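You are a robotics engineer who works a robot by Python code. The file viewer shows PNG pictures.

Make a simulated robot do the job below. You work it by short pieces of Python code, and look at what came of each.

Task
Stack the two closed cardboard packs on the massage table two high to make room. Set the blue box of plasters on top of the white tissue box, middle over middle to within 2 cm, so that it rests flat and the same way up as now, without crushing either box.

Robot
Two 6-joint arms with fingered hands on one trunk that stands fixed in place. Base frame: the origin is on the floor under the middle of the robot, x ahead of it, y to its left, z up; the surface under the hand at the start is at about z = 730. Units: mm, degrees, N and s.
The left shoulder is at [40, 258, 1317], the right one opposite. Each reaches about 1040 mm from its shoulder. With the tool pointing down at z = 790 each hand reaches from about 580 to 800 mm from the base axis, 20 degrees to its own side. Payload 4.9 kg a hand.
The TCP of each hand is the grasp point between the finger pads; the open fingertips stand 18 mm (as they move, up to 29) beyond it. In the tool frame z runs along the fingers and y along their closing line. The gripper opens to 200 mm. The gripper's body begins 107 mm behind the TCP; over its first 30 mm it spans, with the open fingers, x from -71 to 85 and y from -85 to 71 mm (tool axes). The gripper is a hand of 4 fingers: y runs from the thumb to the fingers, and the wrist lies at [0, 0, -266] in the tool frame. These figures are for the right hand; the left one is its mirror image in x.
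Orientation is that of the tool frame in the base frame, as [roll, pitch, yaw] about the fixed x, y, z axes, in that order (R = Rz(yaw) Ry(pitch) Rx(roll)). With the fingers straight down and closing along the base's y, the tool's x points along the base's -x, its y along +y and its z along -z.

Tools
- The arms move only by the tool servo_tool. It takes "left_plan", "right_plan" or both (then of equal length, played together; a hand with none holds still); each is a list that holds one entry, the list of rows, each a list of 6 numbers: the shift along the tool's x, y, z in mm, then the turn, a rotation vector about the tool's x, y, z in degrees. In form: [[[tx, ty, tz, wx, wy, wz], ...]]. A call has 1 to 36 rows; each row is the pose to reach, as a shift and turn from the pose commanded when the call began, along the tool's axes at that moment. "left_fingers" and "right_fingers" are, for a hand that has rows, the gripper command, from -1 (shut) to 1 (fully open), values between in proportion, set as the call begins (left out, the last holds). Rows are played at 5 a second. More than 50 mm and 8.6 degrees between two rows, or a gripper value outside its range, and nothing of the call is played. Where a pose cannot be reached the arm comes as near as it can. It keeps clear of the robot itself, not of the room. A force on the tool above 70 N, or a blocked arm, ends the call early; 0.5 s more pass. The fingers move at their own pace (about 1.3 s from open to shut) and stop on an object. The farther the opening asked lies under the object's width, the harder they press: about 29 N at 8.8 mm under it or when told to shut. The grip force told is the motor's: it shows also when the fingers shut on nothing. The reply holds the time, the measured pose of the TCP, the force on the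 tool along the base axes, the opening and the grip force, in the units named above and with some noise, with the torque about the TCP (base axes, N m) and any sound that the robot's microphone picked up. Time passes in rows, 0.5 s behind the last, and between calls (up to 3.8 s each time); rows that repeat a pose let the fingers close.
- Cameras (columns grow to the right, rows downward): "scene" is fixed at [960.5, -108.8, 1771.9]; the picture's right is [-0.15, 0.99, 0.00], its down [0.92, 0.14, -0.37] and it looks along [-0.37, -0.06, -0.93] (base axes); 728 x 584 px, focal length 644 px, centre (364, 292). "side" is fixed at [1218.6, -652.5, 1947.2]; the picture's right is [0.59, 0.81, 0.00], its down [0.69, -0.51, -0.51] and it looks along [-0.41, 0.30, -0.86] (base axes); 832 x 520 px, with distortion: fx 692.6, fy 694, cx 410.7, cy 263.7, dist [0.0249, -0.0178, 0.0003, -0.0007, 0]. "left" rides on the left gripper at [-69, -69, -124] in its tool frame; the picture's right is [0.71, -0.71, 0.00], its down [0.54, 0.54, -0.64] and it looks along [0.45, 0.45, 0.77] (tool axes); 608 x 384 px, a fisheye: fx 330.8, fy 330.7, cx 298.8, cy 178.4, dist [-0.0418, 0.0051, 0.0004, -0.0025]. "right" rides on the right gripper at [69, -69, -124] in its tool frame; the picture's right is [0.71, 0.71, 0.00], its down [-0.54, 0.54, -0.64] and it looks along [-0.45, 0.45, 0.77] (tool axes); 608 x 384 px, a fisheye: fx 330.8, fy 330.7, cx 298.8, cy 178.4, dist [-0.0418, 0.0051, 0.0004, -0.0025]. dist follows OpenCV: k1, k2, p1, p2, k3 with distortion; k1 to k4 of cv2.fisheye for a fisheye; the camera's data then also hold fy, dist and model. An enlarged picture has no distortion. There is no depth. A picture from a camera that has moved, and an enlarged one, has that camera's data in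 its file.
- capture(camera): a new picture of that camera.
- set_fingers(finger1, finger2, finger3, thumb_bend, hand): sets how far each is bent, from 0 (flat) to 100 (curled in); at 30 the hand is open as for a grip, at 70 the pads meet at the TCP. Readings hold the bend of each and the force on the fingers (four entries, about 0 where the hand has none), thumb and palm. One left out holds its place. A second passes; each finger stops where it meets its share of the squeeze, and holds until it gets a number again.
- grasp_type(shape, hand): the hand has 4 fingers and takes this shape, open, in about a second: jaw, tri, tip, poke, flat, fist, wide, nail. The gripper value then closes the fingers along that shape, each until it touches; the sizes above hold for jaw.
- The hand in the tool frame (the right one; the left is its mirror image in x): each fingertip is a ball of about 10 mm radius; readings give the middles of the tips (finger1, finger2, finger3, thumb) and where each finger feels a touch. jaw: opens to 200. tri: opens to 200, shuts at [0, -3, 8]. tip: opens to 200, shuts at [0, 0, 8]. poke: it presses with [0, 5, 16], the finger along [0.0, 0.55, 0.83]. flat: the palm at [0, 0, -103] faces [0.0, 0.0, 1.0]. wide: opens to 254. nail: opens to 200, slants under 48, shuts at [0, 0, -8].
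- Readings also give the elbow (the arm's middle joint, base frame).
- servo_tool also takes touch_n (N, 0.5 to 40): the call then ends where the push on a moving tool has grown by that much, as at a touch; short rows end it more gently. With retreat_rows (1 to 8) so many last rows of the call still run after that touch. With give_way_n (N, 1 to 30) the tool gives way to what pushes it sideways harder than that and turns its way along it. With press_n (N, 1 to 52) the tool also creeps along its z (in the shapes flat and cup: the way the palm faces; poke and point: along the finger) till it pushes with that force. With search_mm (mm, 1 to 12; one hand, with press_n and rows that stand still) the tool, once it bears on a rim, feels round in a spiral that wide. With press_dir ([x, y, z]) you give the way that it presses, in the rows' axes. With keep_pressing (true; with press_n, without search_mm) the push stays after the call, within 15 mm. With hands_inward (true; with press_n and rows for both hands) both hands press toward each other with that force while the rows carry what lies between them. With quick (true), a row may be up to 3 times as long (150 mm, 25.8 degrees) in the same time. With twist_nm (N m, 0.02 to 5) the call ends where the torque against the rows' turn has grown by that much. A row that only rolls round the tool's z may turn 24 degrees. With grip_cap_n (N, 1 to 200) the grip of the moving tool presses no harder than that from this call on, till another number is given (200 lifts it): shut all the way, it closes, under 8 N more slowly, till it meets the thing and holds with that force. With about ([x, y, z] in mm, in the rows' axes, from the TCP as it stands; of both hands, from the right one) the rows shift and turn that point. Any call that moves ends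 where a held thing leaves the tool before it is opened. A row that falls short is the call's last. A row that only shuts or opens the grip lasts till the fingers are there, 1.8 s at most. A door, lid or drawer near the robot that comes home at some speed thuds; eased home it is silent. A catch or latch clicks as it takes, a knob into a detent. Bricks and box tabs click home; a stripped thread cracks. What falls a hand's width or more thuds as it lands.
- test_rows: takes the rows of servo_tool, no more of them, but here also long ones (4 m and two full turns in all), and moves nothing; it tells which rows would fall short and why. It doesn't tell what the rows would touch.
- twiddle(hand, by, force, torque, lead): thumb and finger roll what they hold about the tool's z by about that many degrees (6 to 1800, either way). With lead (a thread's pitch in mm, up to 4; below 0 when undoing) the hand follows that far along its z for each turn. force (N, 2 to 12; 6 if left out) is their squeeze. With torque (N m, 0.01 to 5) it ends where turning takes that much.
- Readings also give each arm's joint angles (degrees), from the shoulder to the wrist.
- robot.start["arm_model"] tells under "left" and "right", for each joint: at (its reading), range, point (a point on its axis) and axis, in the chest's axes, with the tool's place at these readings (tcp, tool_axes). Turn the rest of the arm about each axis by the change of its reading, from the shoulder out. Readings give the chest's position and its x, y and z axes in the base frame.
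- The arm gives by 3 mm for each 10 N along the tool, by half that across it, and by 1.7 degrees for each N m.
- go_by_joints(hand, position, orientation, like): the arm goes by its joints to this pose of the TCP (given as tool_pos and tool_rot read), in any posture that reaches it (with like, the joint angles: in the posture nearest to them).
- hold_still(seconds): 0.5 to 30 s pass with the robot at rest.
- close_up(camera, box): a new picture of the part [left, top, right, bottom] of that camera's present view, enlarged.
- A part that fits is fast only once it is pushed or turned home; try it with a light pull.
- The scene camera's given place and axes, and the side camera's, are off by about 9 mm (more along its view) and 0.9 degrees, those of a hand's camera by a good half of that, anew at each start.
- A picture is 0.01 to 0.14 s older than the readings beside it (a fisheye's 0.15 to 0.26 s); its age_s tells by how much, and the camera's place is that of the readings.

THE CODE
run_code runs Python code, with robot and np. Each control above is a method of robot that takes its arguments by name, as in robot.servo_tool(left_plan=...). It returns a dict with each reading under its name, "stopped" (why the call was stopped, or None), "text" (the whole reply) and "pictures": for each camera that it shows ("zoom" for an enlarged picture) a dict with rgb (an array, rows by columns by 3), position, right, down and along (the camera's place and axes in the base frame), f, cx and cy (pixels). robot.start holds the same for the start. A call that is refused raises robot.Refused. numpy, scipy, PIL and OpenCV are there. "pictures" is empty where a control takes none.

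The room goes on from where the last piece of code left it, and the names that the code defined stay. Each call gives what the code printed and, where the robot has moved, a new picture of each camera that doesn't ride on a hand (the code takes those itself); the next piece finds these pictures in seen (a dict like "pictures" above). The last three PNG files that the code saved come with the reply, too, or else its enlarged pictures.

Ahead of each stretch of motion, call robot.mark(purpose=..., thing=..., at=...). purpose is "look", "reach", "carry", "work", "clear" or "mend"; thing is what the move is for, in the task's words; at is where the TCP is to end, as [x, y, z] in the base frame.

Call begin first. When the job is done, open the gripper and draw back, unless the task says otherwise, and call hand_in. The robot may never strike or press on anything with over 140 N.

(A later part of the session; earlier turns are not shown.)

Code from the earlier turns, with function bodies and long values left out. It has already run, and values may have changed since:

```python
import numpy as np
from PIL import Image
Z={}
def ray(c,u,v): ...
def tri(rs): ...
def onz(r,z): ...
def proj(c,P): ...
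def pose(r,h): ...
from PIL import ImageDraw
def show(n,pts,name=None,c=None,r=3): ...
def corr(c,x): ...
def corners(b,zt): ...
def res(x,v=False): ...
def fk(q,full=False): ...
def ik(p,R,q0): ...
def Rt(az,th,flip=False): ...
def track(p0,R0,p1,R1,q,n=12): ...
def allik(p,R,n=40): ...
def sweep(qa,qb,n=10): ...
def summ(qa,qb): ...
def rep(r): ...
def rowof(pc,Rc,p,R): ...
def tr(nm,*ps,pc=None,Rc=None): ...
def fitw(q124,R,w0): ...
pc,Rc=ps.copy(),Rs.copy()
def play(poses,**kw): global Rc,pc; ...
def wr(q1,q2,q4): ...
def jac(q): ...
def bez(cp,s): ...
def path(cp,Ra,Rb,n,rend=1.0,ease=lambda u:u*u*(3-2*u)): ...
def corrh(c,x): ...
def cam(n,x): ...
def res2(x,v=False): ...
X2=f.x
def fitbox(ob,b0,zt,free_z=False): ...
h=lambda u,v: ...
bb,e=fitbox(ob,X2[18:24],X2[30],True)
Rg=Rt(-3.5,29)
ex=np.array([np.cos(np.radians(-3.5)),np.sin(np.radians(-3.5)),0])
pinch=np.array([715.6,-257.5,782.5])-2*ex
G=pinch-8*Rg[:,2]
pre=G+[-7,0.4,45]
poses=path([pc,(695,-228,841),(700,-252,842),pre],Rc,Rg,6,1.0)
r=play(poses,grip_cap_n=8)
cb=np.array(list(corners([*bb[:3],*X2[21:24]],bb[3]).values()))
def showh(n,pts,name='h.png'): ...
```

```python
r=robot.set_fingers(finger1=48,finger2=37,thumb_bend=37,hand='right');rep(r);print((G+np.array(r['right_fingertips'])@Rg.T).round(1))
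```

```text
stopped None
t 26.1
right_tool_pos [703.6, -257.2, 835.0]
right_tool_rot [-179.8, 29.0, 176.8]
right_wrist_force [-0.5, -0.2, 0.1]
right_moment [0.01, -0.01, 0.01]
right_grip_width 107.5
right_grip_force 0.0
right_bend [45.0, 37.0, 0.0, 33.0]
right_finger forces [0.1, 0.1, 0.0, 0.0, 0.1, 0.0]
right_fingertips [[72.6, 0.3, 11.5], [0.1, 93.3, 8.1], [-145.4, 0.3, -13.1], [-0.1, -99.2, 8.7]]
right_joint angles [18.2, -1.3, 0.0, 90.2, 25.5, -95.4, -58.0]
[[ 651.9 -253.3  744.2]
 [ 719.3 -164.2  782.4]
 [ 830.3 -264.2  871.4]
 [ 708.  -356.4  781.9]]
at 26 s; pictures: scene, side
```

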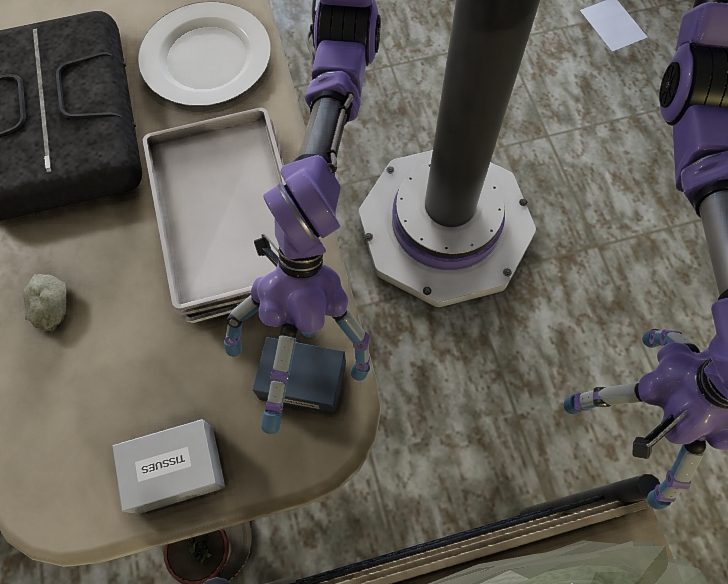

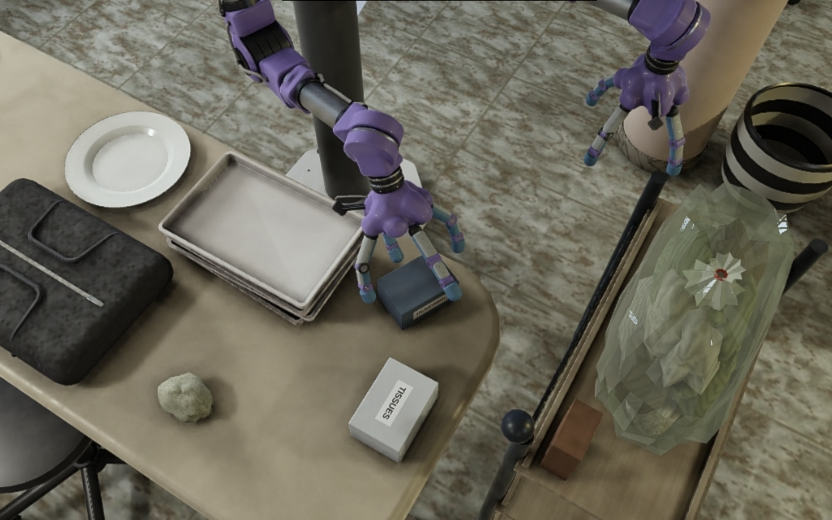

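```python
G=G-1.5*ex+[0,0,0.3]
poses=[(pc+(G-pc)*s,Rg) for s in (.25,.5,.75,1)]
robot.mark(purpose='reach',thing='blue box of plasters',at=G.round(0).tolist())
r=play(poses,touch_n=3);rep(r);print(pc,r.get('right_touch'))
Z['d5']=robot.close_up(camera='side',box=[340,200,500,345])['pictures']['zoom']
Z['h5']=robot.capture(camera='right')['pictures']['right']
show('d5',cb,c=cam('d5',X2));showh('h5',cb)
```

```text
stopped None
t 28.5
right_tool_pos [708.8, -256.7, 789.2]
right_tool_rot [-179.8, 29.0, 176.8]
right_wrist_force [-0.7, -0.3, -1.0]
right_moment [0.02, 0.03, 0.01]
right_grip_width 97.2
right_grip_force 0.0
right_bend [48.0, 37.0, 0.0, 36.0]
right_finger forces [0.0, 0.1, 0.1, 0.0, 0.0, 0.0]
right_fingertips [[65.1, -0.2, 8.0], [0.1, 93.3, 8.1], [-145.4, 0.3, -13.1], [-0.1, -91.1, 8.0]]
right_joint angles [17.6, -1.3, 0.0, 84.5, 22.1, -87.1, -60.9]
[ 708.2 -257.   789.8] None
at 28 s; pictures: scene, side, d5.png, h.png
```

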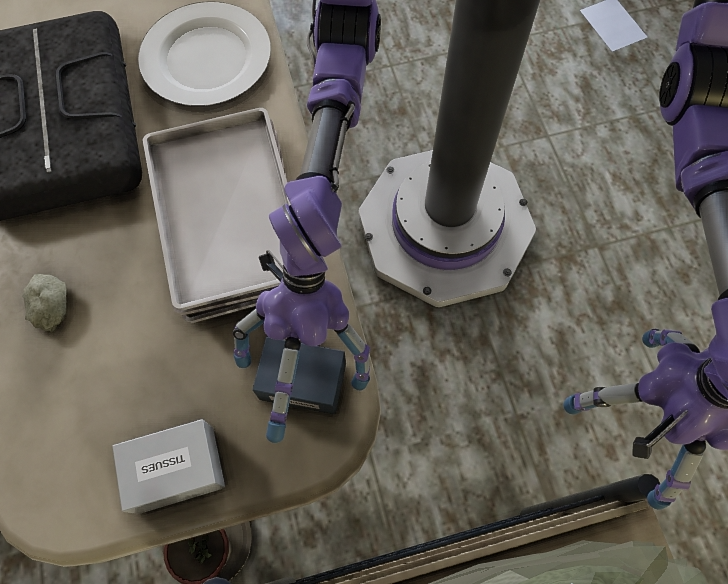

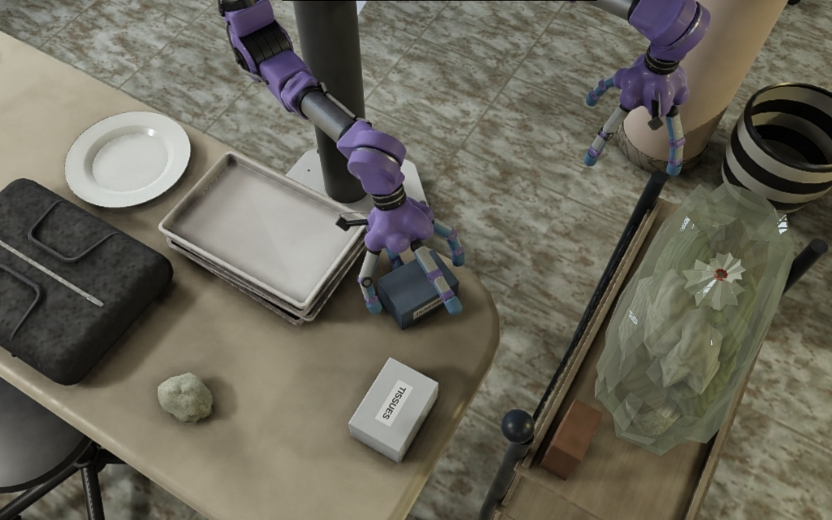

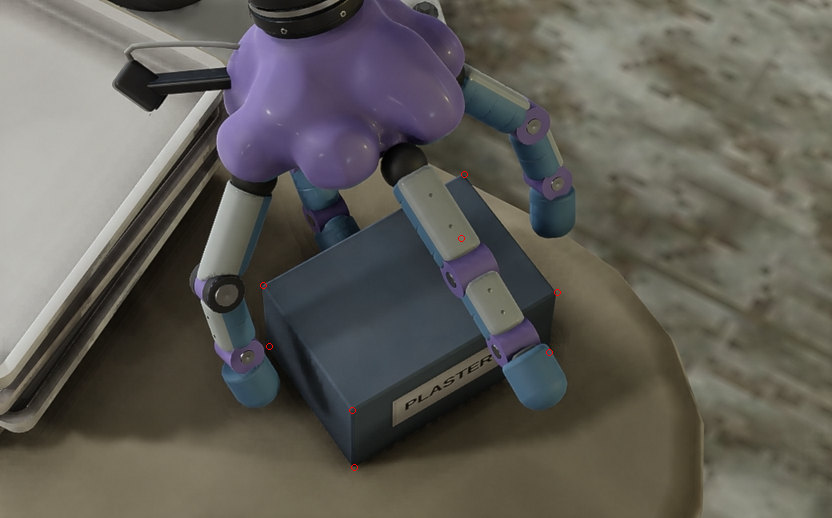

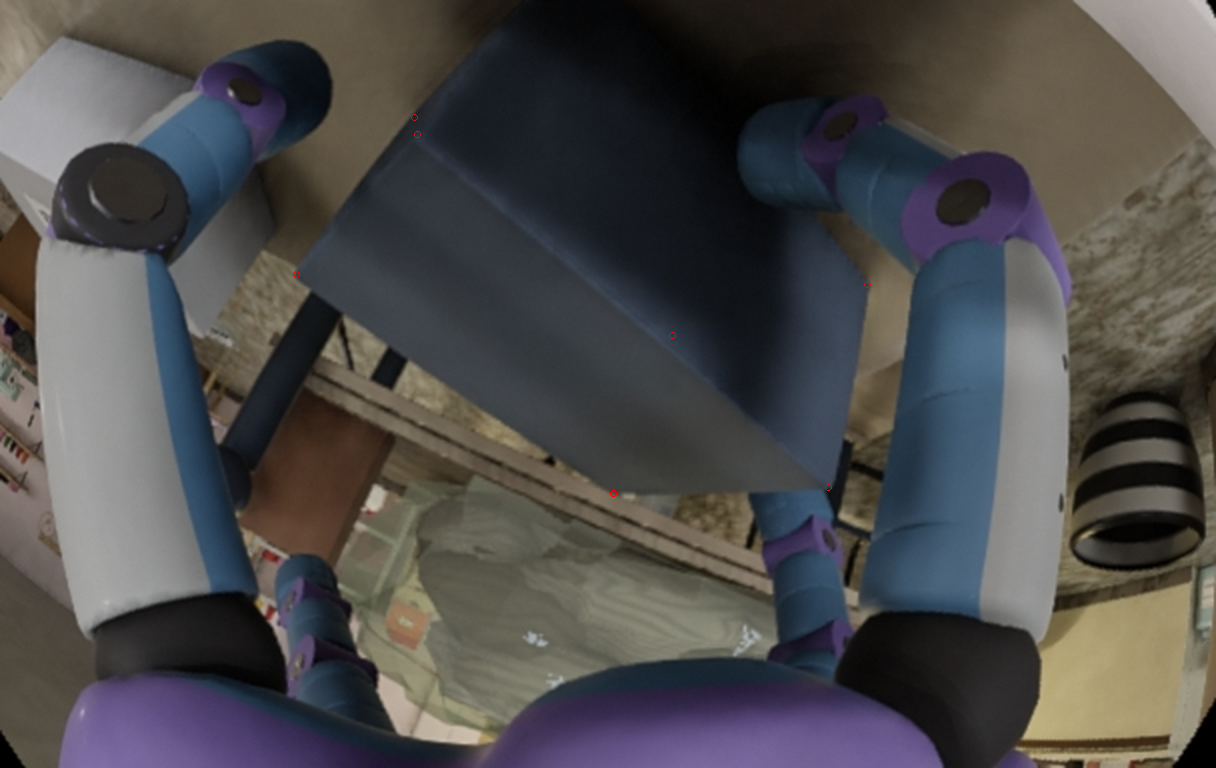

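```python
robot.mark(purpose='reach',thing='blue box of plasters',at=G.round(0).tolist())
r=robot.set_fingers(finger2=45.2,thumb_bend=45.2,hand='right');rep(r);print(r.get('right_touch'))
for i in range(5):
    ff=r['right_finger forces']
    if min(ff[1],ff[4])>3: break
    r=robot.hold_still(seconds=0.5);print(r['t'],r['right_bend'],r['right_finger forces'],r['right_fingertips'],r['right_grip_force'])
print(r['text'])
```

```text
stopped None
t 29.8
right_tool_pos [708.8, -256.5, 789.3]
right_tool_rot [-179.8, 29.0, 176.8]
right_wrist_force [0.5, -0.1, 0.0]
right_moment [0.01, 0.04, 0.0]
right_grip_width 84.0
right_grip_force 0.1
right_bend [48.0, 43.0, 0.0, 39.0]
right_finger forces [0.0, 0.0, 0.1, 0.0, 0.1, 0.1]
right_fingertips [[65.1, -0.2, 8.0], [0.1, 76.6, 10.3], [-145.4, 0.3, -13.1], [0.6, -74.6, 8.8]]
right_joint angles [17.6, -1.3, 0.0, 84.5, 22.1, -87.1, -60.9]
None
30.3 [48.0, 44.0, 0.0, 41.0] [0.0, 1.4, 0.0, 0.0, 1.5, 0.0] [[65.1, -0.2, 8.0], [0.1, 74.5, 7.7], [-145.4, 0.3, -13.1], [-0.4, -71.8, 8.0]] 1.3
30.8 [48.0, 44.0, 0.0, 41.0] [0.1, 2.7, 0.0, 0.0, 2.6, 0.0] [[65.1, -0.2, 8.0], [-0.1, 74.0, 7.6], [-145.4, 0.3, -13.1], [0.0, -70.9, 7.7]] 2.8
31.4 [48.0, 44.0, 0.0, 41.0] [0.0, 2.7, 0.1, 0.0, 2.6, 0.0] [[65.1, -0.2, 8.0], [-0.1, 74.0, 7.6], [-145.4, 0.3, -13.1], [0.0, -70.9, 7.7]] 2.0
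31.9 [48.0, 44.0, 0.0, 41.0] [0.0, 2.7, 0.1, 0.0, 2.6, 0.0] [[65.1, -0.2, 8.0], [-0.1, 74.0, 7.6], [-145.4, 0.3, -13.1], [0.0, -70.9, 7.7]] 2.6
32.4 [48.0, 44.0, 0.0, 41.0] [0.1, 2.6, 0.1, 0.0, 2.6, 0.0] [[65.1, -0.2, 8.0], [-0.1, 74.0, 7.6], [-145.4, 0.3, -13.1], [0.0, -70.9, 7.7]] 2.5
t: 32.4
left_tool_pos: [736.6, 258.1, 892.7]
left_tool_rot: [-180.0, 0.0, -180.0]
left_wrist_force: [-0.7, -0.7, 0.4]
left_mean force: [-0.04, -0.11, -0.03]
left_moment: [0.01, 0.02, 0.01]
left_grip_width: 199.7
left_grip_force: 0.1
left_shape: jaw
left_bend: [30.0, 30.0, 30.0, 30.0]
left_finger forces: [0.1, 0.0, 0.0, 0.0, 0.0, 0.1]
left_fingertips: [[-110.4, 0.1, 8.4], [0.3, 110.3, 8.2], [110.5, -0.2, 8.2], [0.0, -110.2, 7.6]]
left_joint angles: [48.8, 0.0, 0.0, 55.1, 47.6, -130.8, 137.6]
left_elbow: [342.3, 258.8, 1096.6]
right_tool_pos: [708.8, -256.5, 789.2]
right_tool_rot: [-179.7, 28.9, 176.7]
right_wrist_force: [-0.8, 0.2, 0.6]
right_mean force: [-0.23, -0.07, 0.38]
right_moment: [-0.03, -0.01, -0.03]
right_grip_width: 81.3
right_grip_force: 2.5
right_shape: fingers
right_bend: [48.0, 44.0, 0.0, 41.0]
right_finger forces: [0.1, 2.6, 0.1, 0.0, 2.6, 0.0]
right_fingertips: [[65.1, -0.2, 8.0], [-0.1, 74.0, 7.6], [-145.4, 0.3, -13.1], [0.0, -70.9, 7.7]]
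right_touch: [-, [0.2, 66.1, 8.3], -, [0.6, -62.8, 7.7]]
right_joint angles: [17.6, -1.3, 0.0, 84.5, 22.1, -87.1, -60.9]
right_elbow: [183.6, -250.6, 971.9]
chest position: [0.9, -0.2, 1316.6]
chest axes: [[1.0, 0.0, 0.0], [0.0, 1.0, 0.0], [0.0, 0.0, 1.0]]
at 32 s; pictures: scene, side
```

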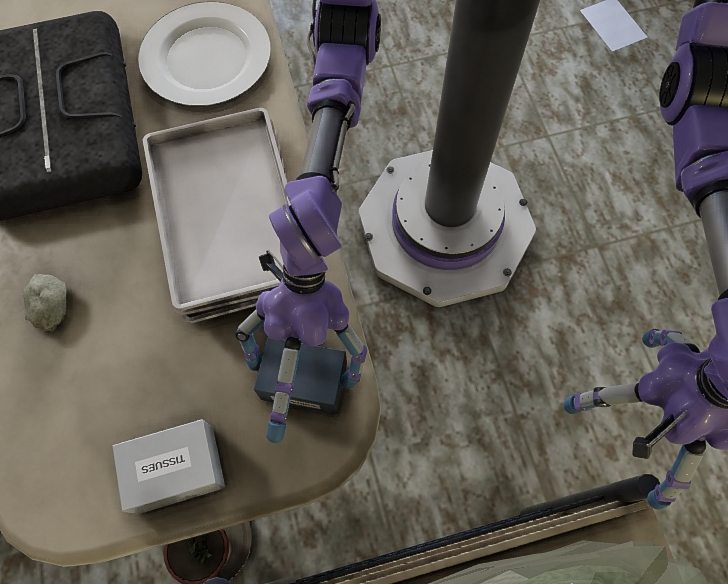

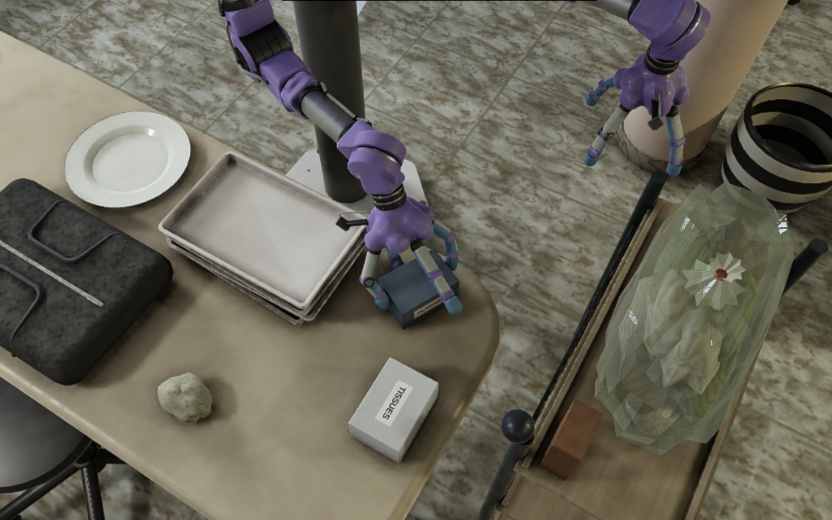

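```python
r=robot.set_fingers(finger2=46.5,thumb_bend=46.5,hand='right');rep(r);print(r.get('right_touch'))
```

```text
stopped None
t 33.2
right_tool_pos [708.8, -256.7, 789.2]
right_tool_rot [-179.7, 28.9, 176.7]
right_wrist_force [-0.3, -0.2, 0.2]
right_moment [-0.03, -0.01, 0.02]
right_grip_width 81.2
right_grip_force 3.3
right_bend [48.0, 44.0, 0.0, 41.0]
right_finger forces [0.0, 3.2, 0.0, 0.0, 3.2, 0.0]
right_fingertips [[65.1, -0.2, 8.0], [-0.1, 74.0, 7.6], [-145.4, 0.3, -13.1], [0.0, -70.9, 7.7]]
right_joint angles [17.6, -1.3, 0.0, 84.5, 22.0, -87.1, -61.0]
[None, [0.5, 65.9, 7.9], None, [0.4, -62.6, 8.3]]
at 33 s; pictures: scene, side
```

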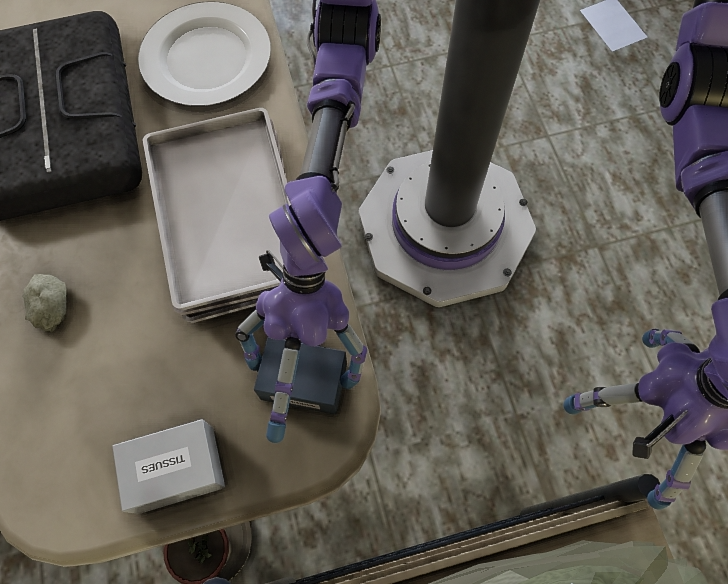

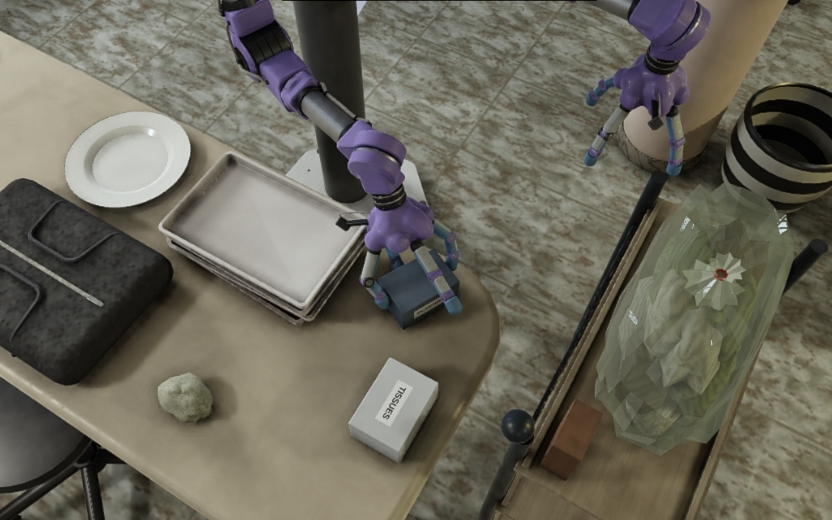

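```python
pg,Rgm=pose(r,'right')
robot.mark(purpose='carry',thing='blue box of plasters',at=[877,-436,859])
r=play([(pc+[0,0,2],Rg),(pc+[0,0,8],Rg),(pc+[0,0,15],Rg)],grip_cap_n=18);rep(r);print(r.get('right_touch'))
Z['d6']=robot.close_up(camera='side',box=[340,200,500,345])['pictures']['zoom']
Z['h6']=robot.capture(camera='right')['pictures']['right']
p,R=pose(r,'right');cbt=(cb-pg)@Rgm
show('d6',p+cbt@R.T,c=cam('d6',X2));showh('h6',p+cbt@R.T)
```

```text
stopped None
t 34.2
right_tool_pos [708.2, -256.8, 804.4]
right_tool_rot [-179.7, 28.9, 176.7]
right_wrist_force [-0.3, 0.6, -0.9]
right_moment [0.01, 0.02, 0.01]
right_grip_width 82.1
right_grip_force 4.7
right_bend [48.0, 45.0, 0.0, 41.0]
right_finger forces [0.1, 5.1, 0.0, 0.1, 5.1, 0.0]
right_fingertips [[65.1, -0.2, 8.0], [-1.4, 71.8, 7.7], [-145.4, 0.3, -13.1], [-0.1, -72.3, 8.2]]
right_joint angles [17.9, -1.3, 0.0, 86.1, 23.1, -89.5, -60.1]
[None, [-1.4, 64.0, 9.1], None, [0.0, -65.0, 7.9]]
at 34 s; pictures: scene, side, d6.png, h.png
```

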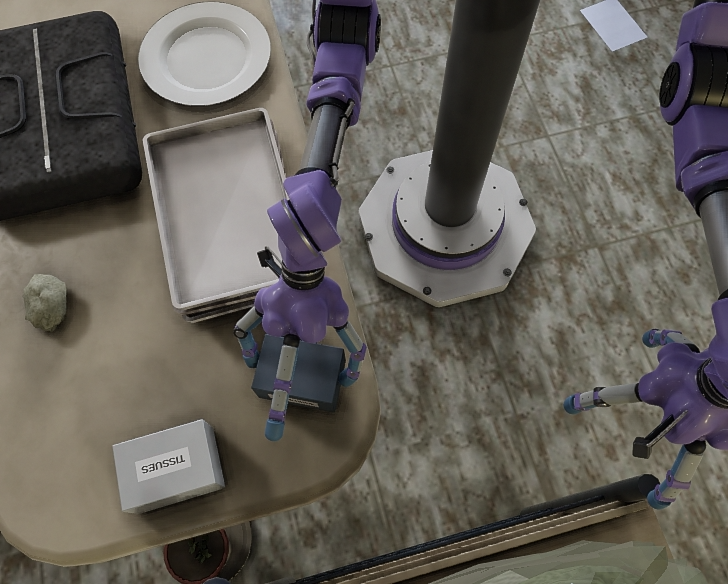

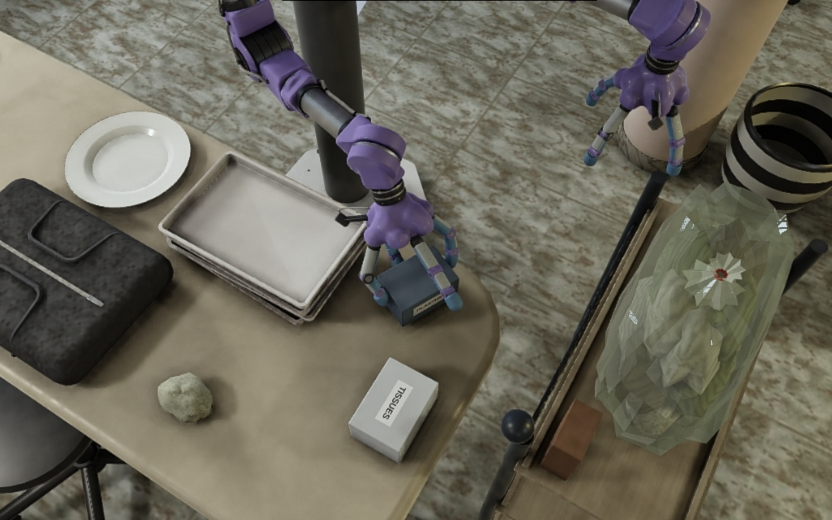

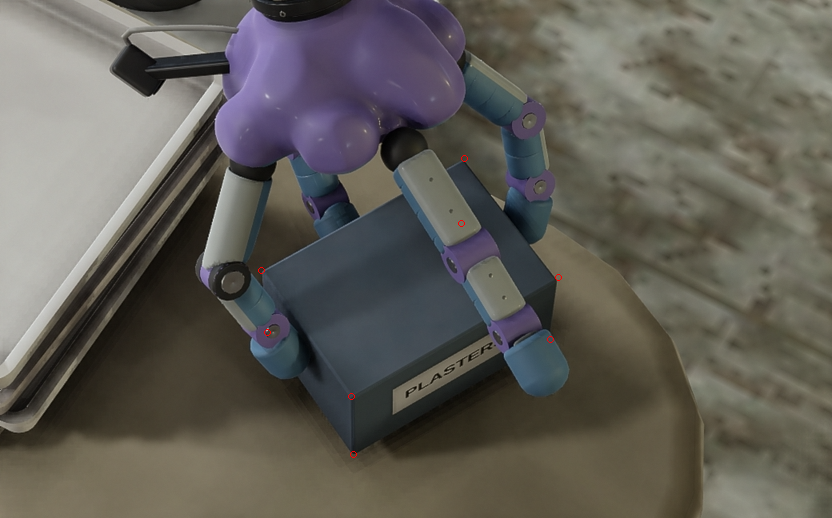

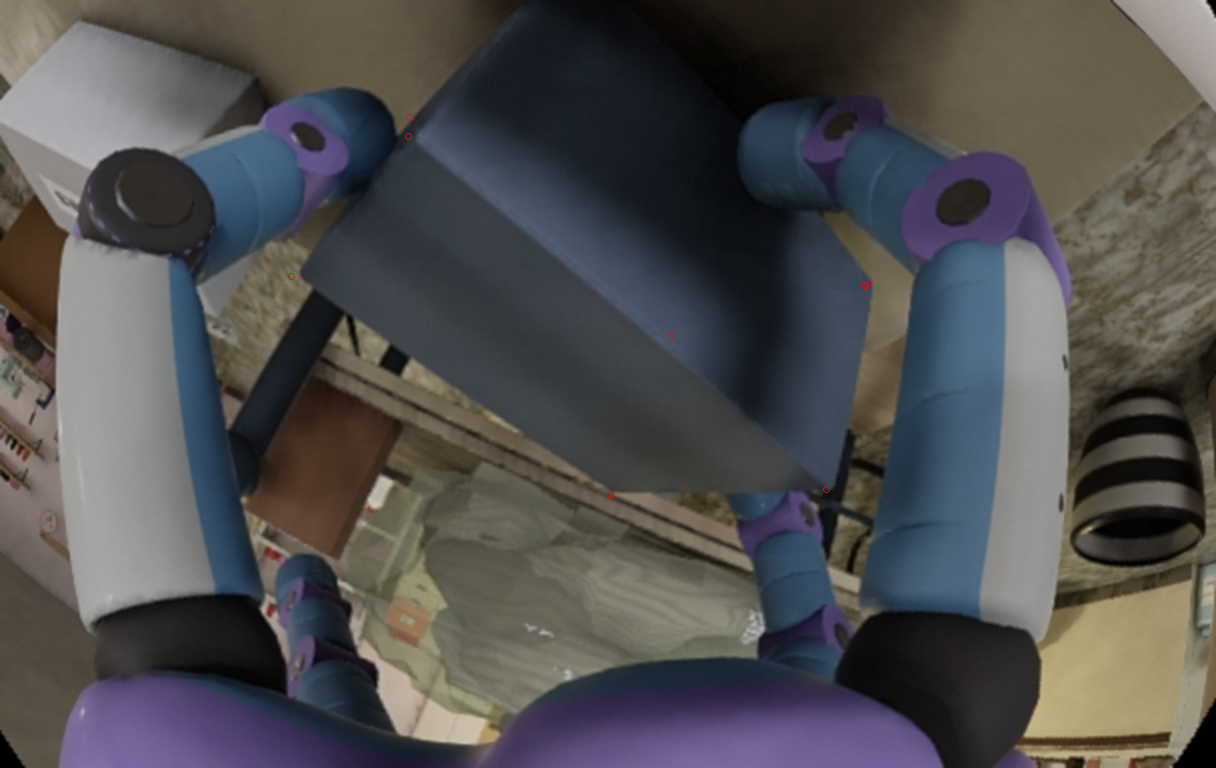

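```python
WB=X2[24:30].copy();cw=np.array(list(corners(WB,729.2).values()))
Z['s7']=robot.close_up(camera='scene',box=[100,405,240,525])['pictures']['zoom']
show('s7',cw,c=cam('s7',X2))
ct=cbt[0::2].mean(0);print('bottom centre in tool',ct)
Rp=Rt(4,29);tgt=np.array([WB[0],WB[1],729.3+WB[5]]);Pl=tgt-Rp@ct;print(Pl)
above=Pl+[0,0,20]
poses=path([pc,pc+[0,0,125],(790,-345,915),above+[-25,25,35],above],Rc,Rp,15)
q=np.array(r['right_joint angles'],float);pp=pc
for p,R in poses+[(Pl,Rp)]:
    q,e=ik(p,R,q);print(p.round(0),np.linalg.norm(p-pp).round(0),q,round(e,1),'bottom',(p+R@ct).round(0));pp=p
tr('carry',*poses,(Pl-[0,0,4],Rp),pc=pc,Rc=Rc)
```

```text
bottom centre in tool [22.9 -0.2 55.5]
[ 877.3 -435.8  858.8]
[ 708. -257.  809.] 4.0 [ 18.   -1.2   0.   86.7  23.8 -90.3 -59.8] 0.0 bottom [ 715. -258.  749.]
[ 709. -258.  820.] 11.0 [ 18.4  -1.    0.   87.8  24.9 -92.2 -59.4] 0.0 bottom [ 716. -258.  760.]
[ 711. -260.  837.] 17.0 [ 19.3  -0.6   0.   89.1  26.7 -95.1 -58.7] 0.0 bottom [ 718. -260.  778.]
[ 716. -265.  858.] 22.0 [ 20.9   0.3   0.   89.9  29.3 -98.3 -57.9] 0.0 bottom [ 723. -266.  798.]
[ 727. -277.  879.] 26.0 [  23.5    2.2    0.    89.3   32.6 -100.9  -57.4] 0.0 bottom [ 734. -277.  819.]
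[ 743. -295.  895.] 29.0 [  26.7    4.6    0.    86.7   35.8 -101.8  -57.9] 0.0 bottom [ 750. -295.  835.]
[ 763. -316.  905.] 31.0 [  30.3    7.2    0.    82.4   38.4 -100.9  -59.7] 0.0 bottom [ 770. -316.  845.]
[ 784. -338.  909.] 31.0 [ 34.    9.5   0.   76.8  40.  -98.5 -62.6] 0.0 bottom [ 791. -339.  850.]
[ 805. -361.  910.] 31.0 [ 37.8  11.3   0.   70.2  40.7 -95.1 -66.5] 0.0 bottom [ 812. -361.  850.]
[ 825. -382.  907.] 29.0 [ 41.7  12.7   0.   62.9  40.8 -91.1 -70.9] 0.0 bottom [ 832. -382.  847.]
[ 843. -401.  902.] 26.0 [ 45.8  13.7   0.   55.   40.3 -86.7 -75.6] 0.0 bottom [ 850. -400.  843.]
[ 858. -416.  896.] 22.0 [ 49.8  14.3   0.   46.9  39.5 -82.  -80.3] 0.0 bottom [ 865. -416.  836.]
[ 869. -427.  888.] 17.0 [ 53.5  14.6   0.   39.1  38.4 -77.4 -84.6] 0.0 bottom [ 876. -427.  828.]
[ 875. -434.  882.] 11.0 [ 56.4  14.7   0.   33.   37.4 -73.6 -87.8] 0.0 bottom [ 882. -433.  822.]
[ 877. -436.  879.] 4.0 [ 57.6  14.8   0.   30.4  37.  -72.1 -89.1] 0.0 bottom [ 884. -436.  819.]
[ 877. -436.  859.] 20.0 [ 59.   14.5   0.   25.1  35.6 -67.4 -91.9] 0.0 bottom [ 884. -436.  799.]
carry every row is in reach | tips: [[824.0, -440.0, 816.0], [877.0, -364.0, 848.0], [998.0, -427.0, 937.0], [886.0, -507.0, 848.0]]
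at 34 s; pictures: scene, side, s7.png
```

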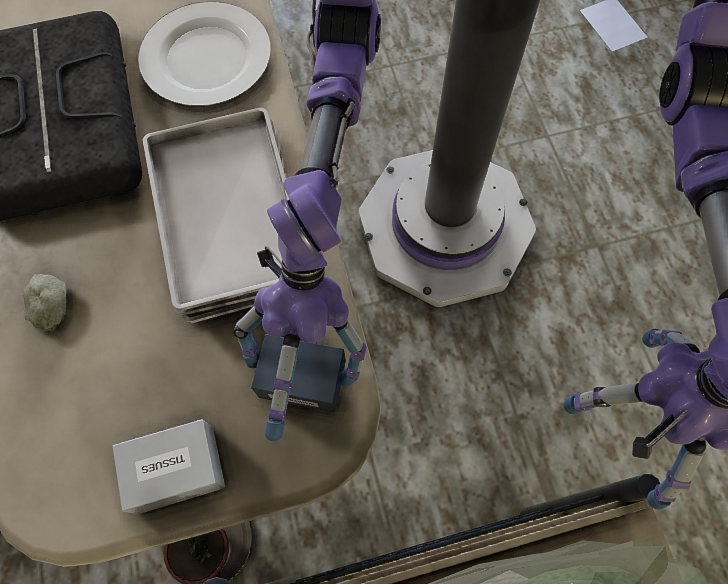

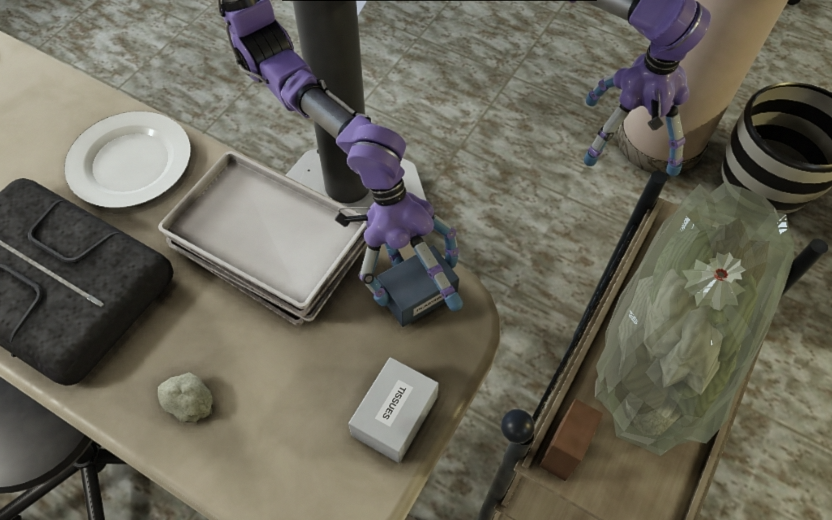

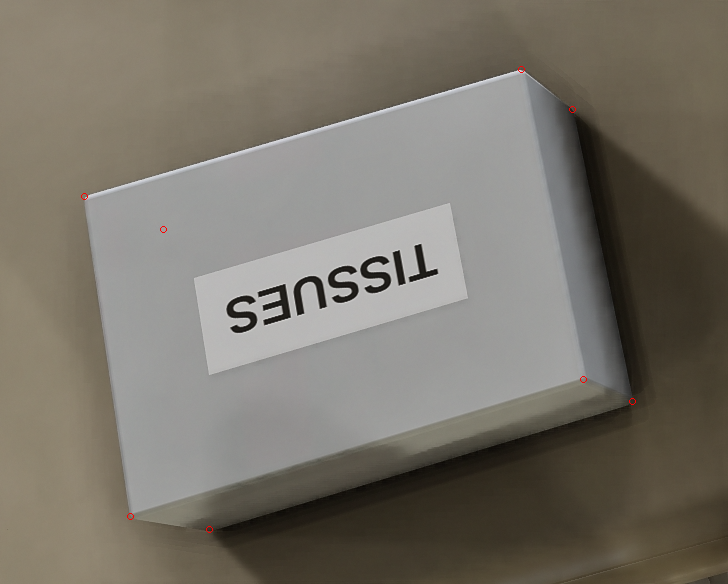

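```python
robot.mark(purpose='carry',thing='blue box of plasters',at=Pl.round(0).tolist())
r=play(poses);rep(r);print(pc,r.get('right_touch'))
p,R=pose(r,'right')
Z['s8']=robot.close_up(camera='scene',box=[80,395,250,531])['pictures']['zoom']
Z['d8']=robot.close_up(camera='side',box=[320,320,490,475])['pictures']['zoom']
Z['h8']=robot.capture(camera='right')['pictures']['right']
pts=np.r_[p+cbt@R.T,cw]
show('s8',pts,c=cam('s8',X2));show('d8',pts,c=cam('d8',X2));showh('h8',pts)
```

```text
stopped None
t 37.5
right_tool_pos [877.4, -436.0, 879.8]
right_tool_rot [179.7, 29.1, -176.2]
right_wrist_force [-0.2, -0.5, -1.0]
right_moment [0.0, 0.0, -0.02]
right_grip_width 82.1
right_grip_force 5.5
right_bend [48.0, 45.0, 0.0, 41.0]
right_finger forces [0.0, 5.1, 0.0, 0.0, 5.1, 0.1]
right_fingertips [[65.1, -0.2, 8.0], [-1.4, 71.8, 7.7], [-145.4, 0.3, -13.1], [-0.1, -72.3, 8.2]]
right_joint angles [57.6, 14.9, 0.0, 30.4, 37.4, -72.1, -89.2]
[ 877.3 -435.8  878.8] [None, [-1.0, 63.9, 8.9], None, [-0.7, -64.7, 8.6]]
at 37 s; pictures: scene, side, s8.png, d8.png, h.png
```

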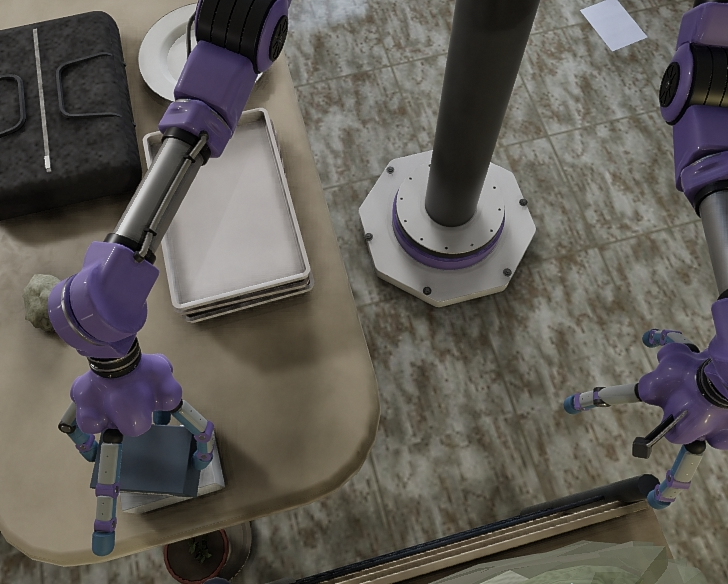

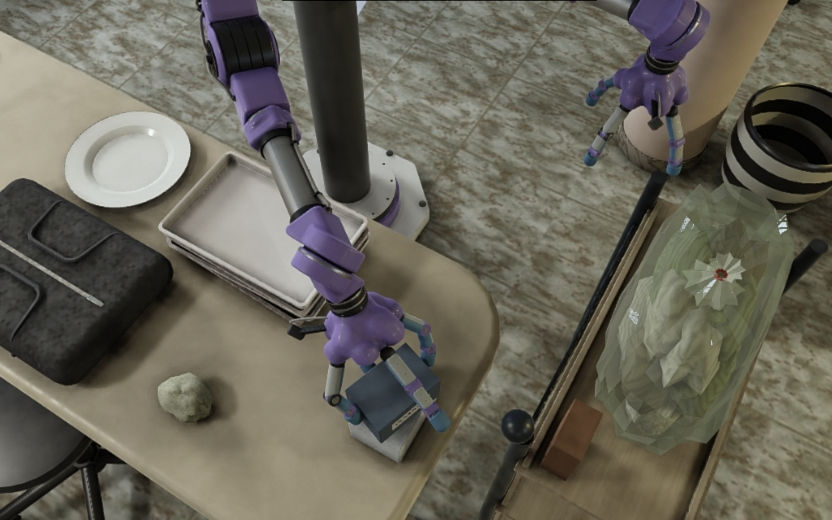

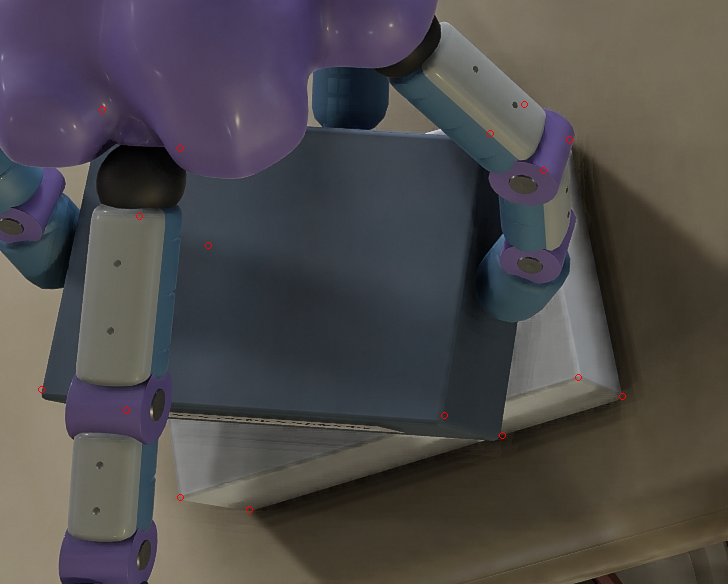

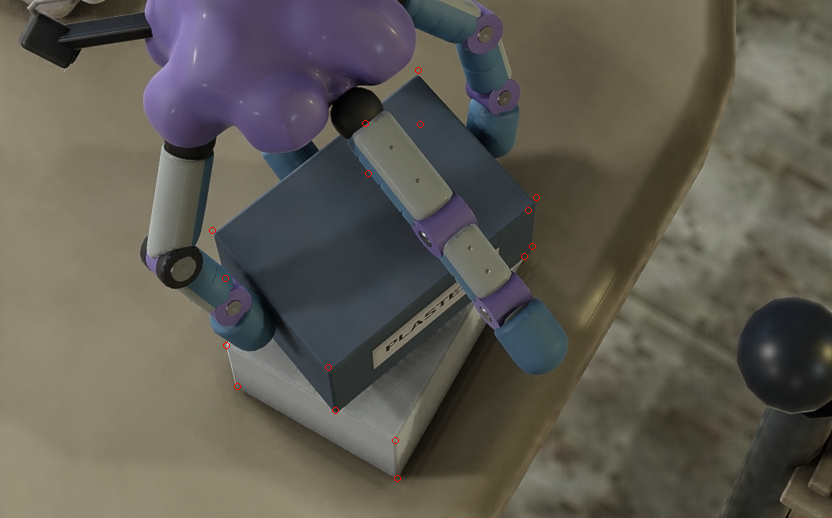

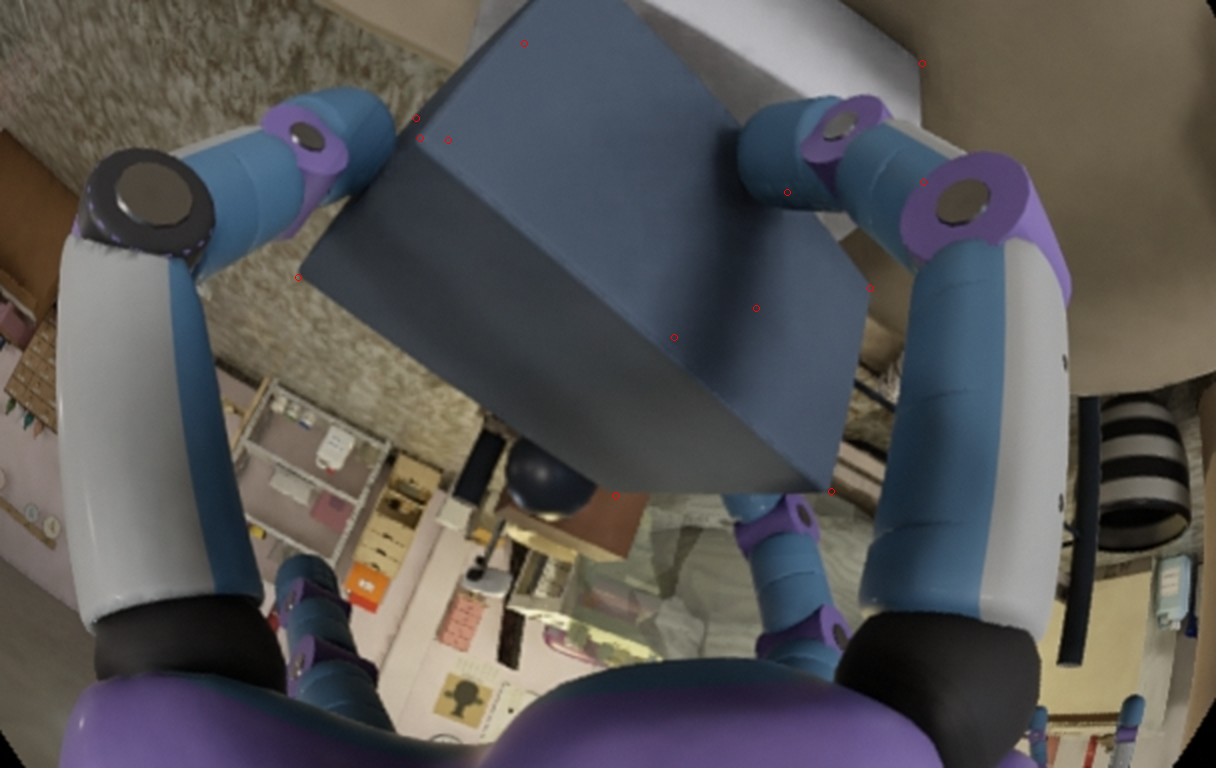

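```python
Pl2=Pl+[-1.5,0,0]
poses=[(np.array([Pl2[0],Pl2[1],z]),Rp) for z in (872,866,862.5,860.5,859.3,858.3,857.5)]
robot.mark(purpose='carry',thing='blue box of plasters',at=Pl2.round(0).tolist())
r=play(poses,touch_n=2);rep(r);print(pc,r.get('right_touch'))
p,R=pose(r,'right')
Z['s9']=robot.close_up(camera='scene',box=[80,395,250,531])['pictures']['zoom']
Z['d9']=robot.close_up(camera='side',box=[335,345,465,470])['pictures']['zoom']
pts=np.r_[p+cbt@R.T,cw];print((p+cbt@R.T)[0::2])
show('s9',pts,c=cam('s9',X2));show('d9',pts,c=cam('d9',X2))
```

```text
stopped stopped in row 7 (right hand): the force on the tool changed by as much as was asked; the commanded pose now lies on the row's line, as far along as the tool got
t 39.6
right_tool_pos [877.6, -436.3, 859.9]
right_tool_rot [-180.0, 29.2, -176.1]
right_wrist_force [-0.7, -0.1, 0.7]
right_moment [-0.12, 0.01, 0.01]
right_grip_width 82.1
right_grip_force 5.6
right_bend [48.0, 45.0, 0.0, 41.0]
right_finger forces [0.1, 5.3, 0.1, 0.0, 5.1, 0.1]
right_fingertips [[65.1, -0.2, 8.0], [-1.4, 71.8, 7.7], [-145.4, 0.3, -13.1], [-0.1, -72.3, 8.2]]
right_joint angles [58.4, 14.5, 0.0, 26.1, 35.8, -67.8, -91.6]
[ 875.8 -435.8  857.5] [None, [-0.9, 63.1, 8.8], None, [0.1, -65.1, 8.3]]
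[[ 845.  -503.3  799.8]
 [ 836.4 -374.5  800.4]
 [ 924.4 -368.6  800.8]
 [ 933.  -497.4  800.2]]
at 40 s; pictures: scene, side, s9.png, d9.png
```

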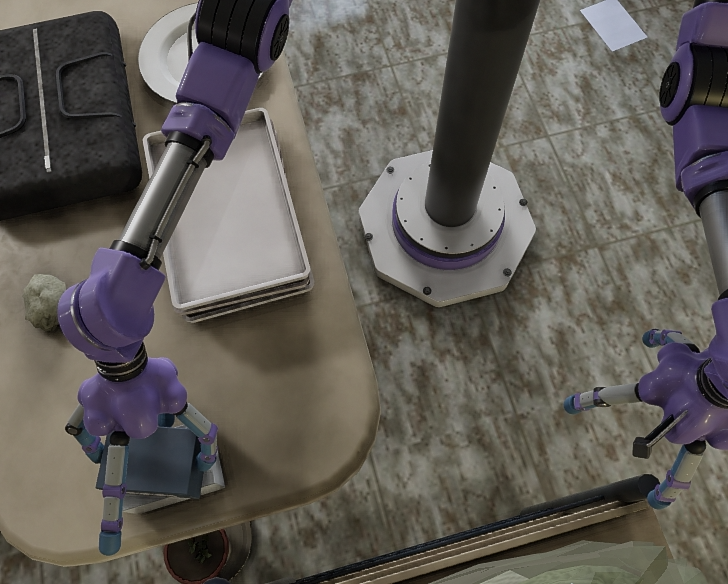

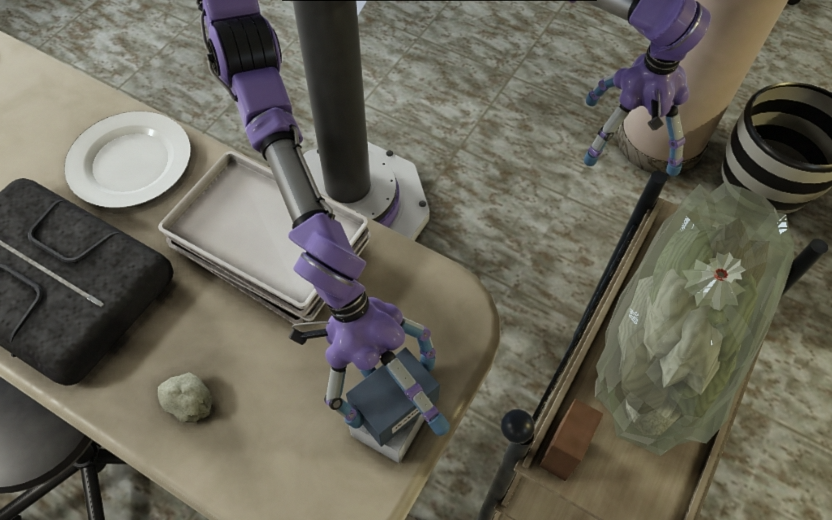

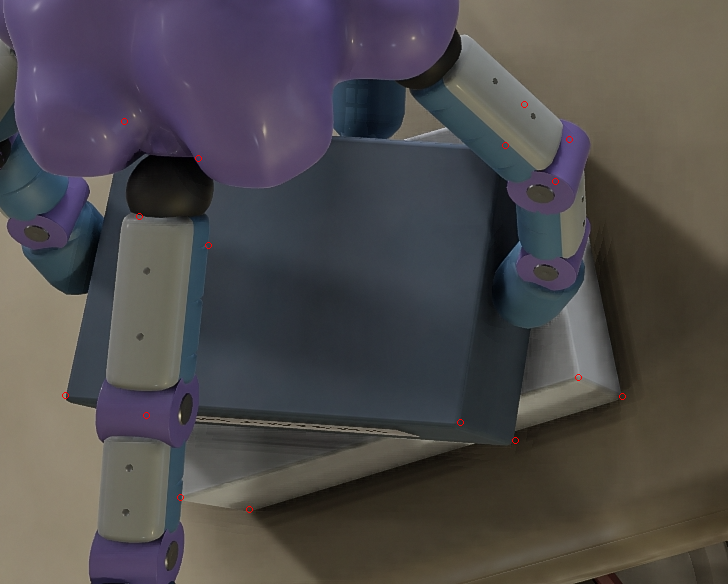

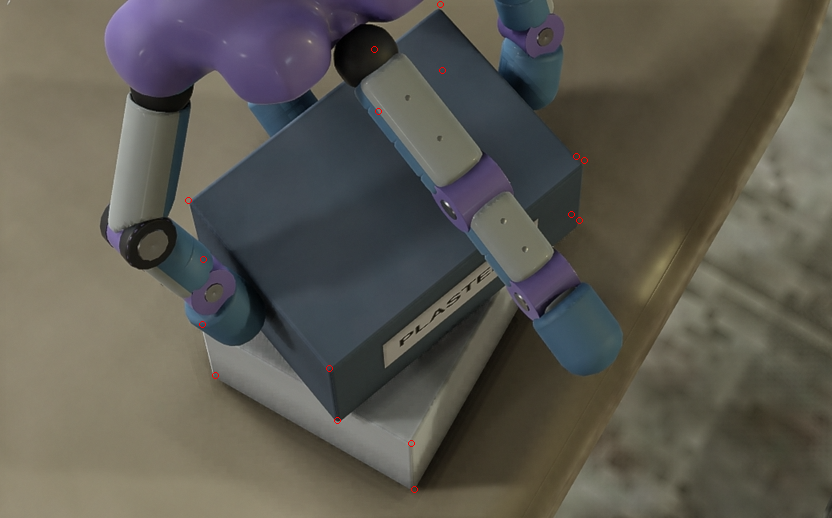

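```python
p,R=pose(r,'right')
back=p-120*Rp[:,2]+[0,0,25]
robot.mark(purpose='clear',thing='blue box of plasters',at=back.round(0).tolist())
r=robot.set_fingers(finger2=30,thumb_bend=30,hand='right');rep(r);print(r.get('right_touch'))
t=robot.test_rows(right_plan=[[[0]*6]]);print(t['text'])
tp=np.array(t['right fingertips at the last pose, as now bent (base frame)']);print((tp-np.array(r['right_fingertips'])@Rp.T).mean(0))
```

```text
stopped None
t 40.9
right_tool_pos [875.6, -436.4, 859.0]
right_tool_rot [179.8, 29.0, -176.2]
right_wrist_force [-0.6, 0.7, 0.1]
right_moment [-0.02, -0.02, 0.0]
right_grip_width 94.6
right_grip_force 0.0
right_bend [48.0, 37.0, 0.0, 36.0]
right_finger forces [0.0, 0.1, 0.0, 0.0, 0.0, 0.1]
right_fingertips [[65.1, -0.2, 8.0], [0.2, 92.5, 9.2], [-145.4, 0.3, -13.1], [-0.4, -89.5, 10.5]]
right_joint angles [58.0, 14.6, 0.0, 26.8, 36.3, -68.3, -91.4]
None
every row is in reach
right fingertips at the last pose, as now bent (base frame): [[823.0, -440.0, 821.0], [874.0, -344.0, 851.0], [997.0, -427.0, 942.0], [887.0, -524.0, 850.0]]
[ 876.  -435.9  859.4]
at 41 s; pictures: scene, side
```

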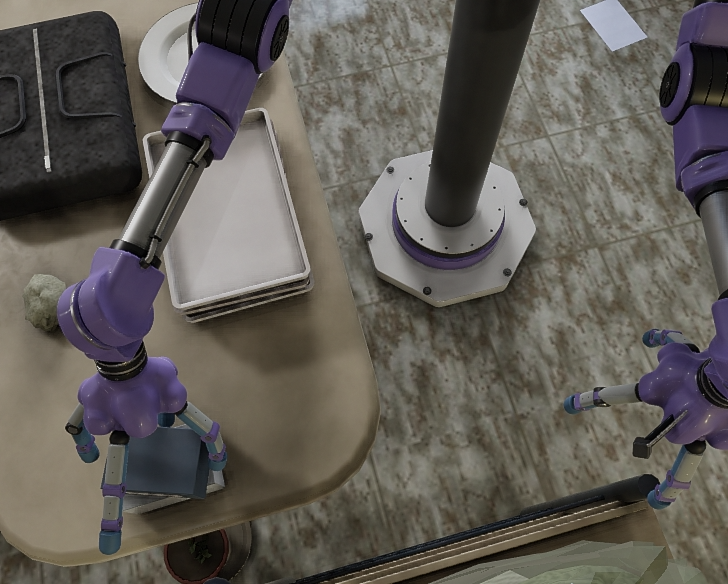

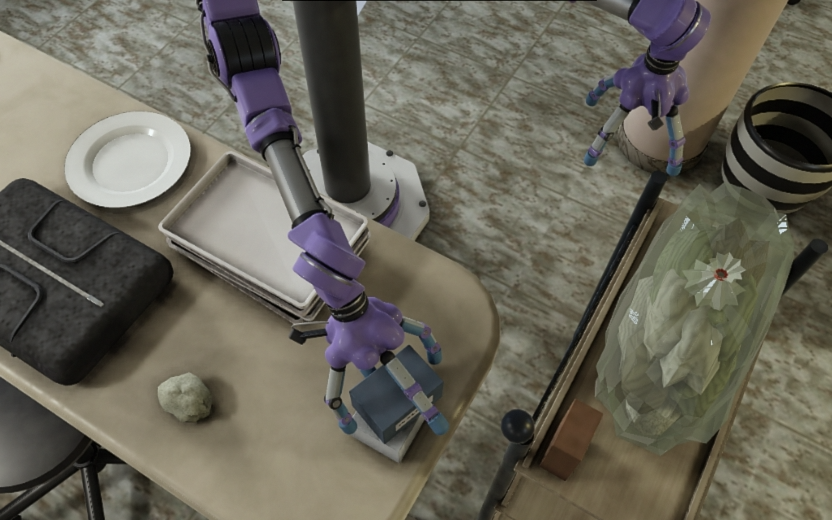

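```python
Z['s10']=robot.close_up(camera='scene',box=[80,395,250,531])['pictures']['zoom']
Z['d10']=robot.close_up(camera='side',box=[335,335,465,470])['pictures']['zoom']
pts=np.r_[np.array(list(corners([WB[0],WB[1],4,*X2[21:24]],799.2).values())),cw]
show('s10',pts,c=cam('s10',X2));show('d10',pts,c=cam('d10',X2))
```

```text
at 41 s; pictures: s10.png, d10.png
```

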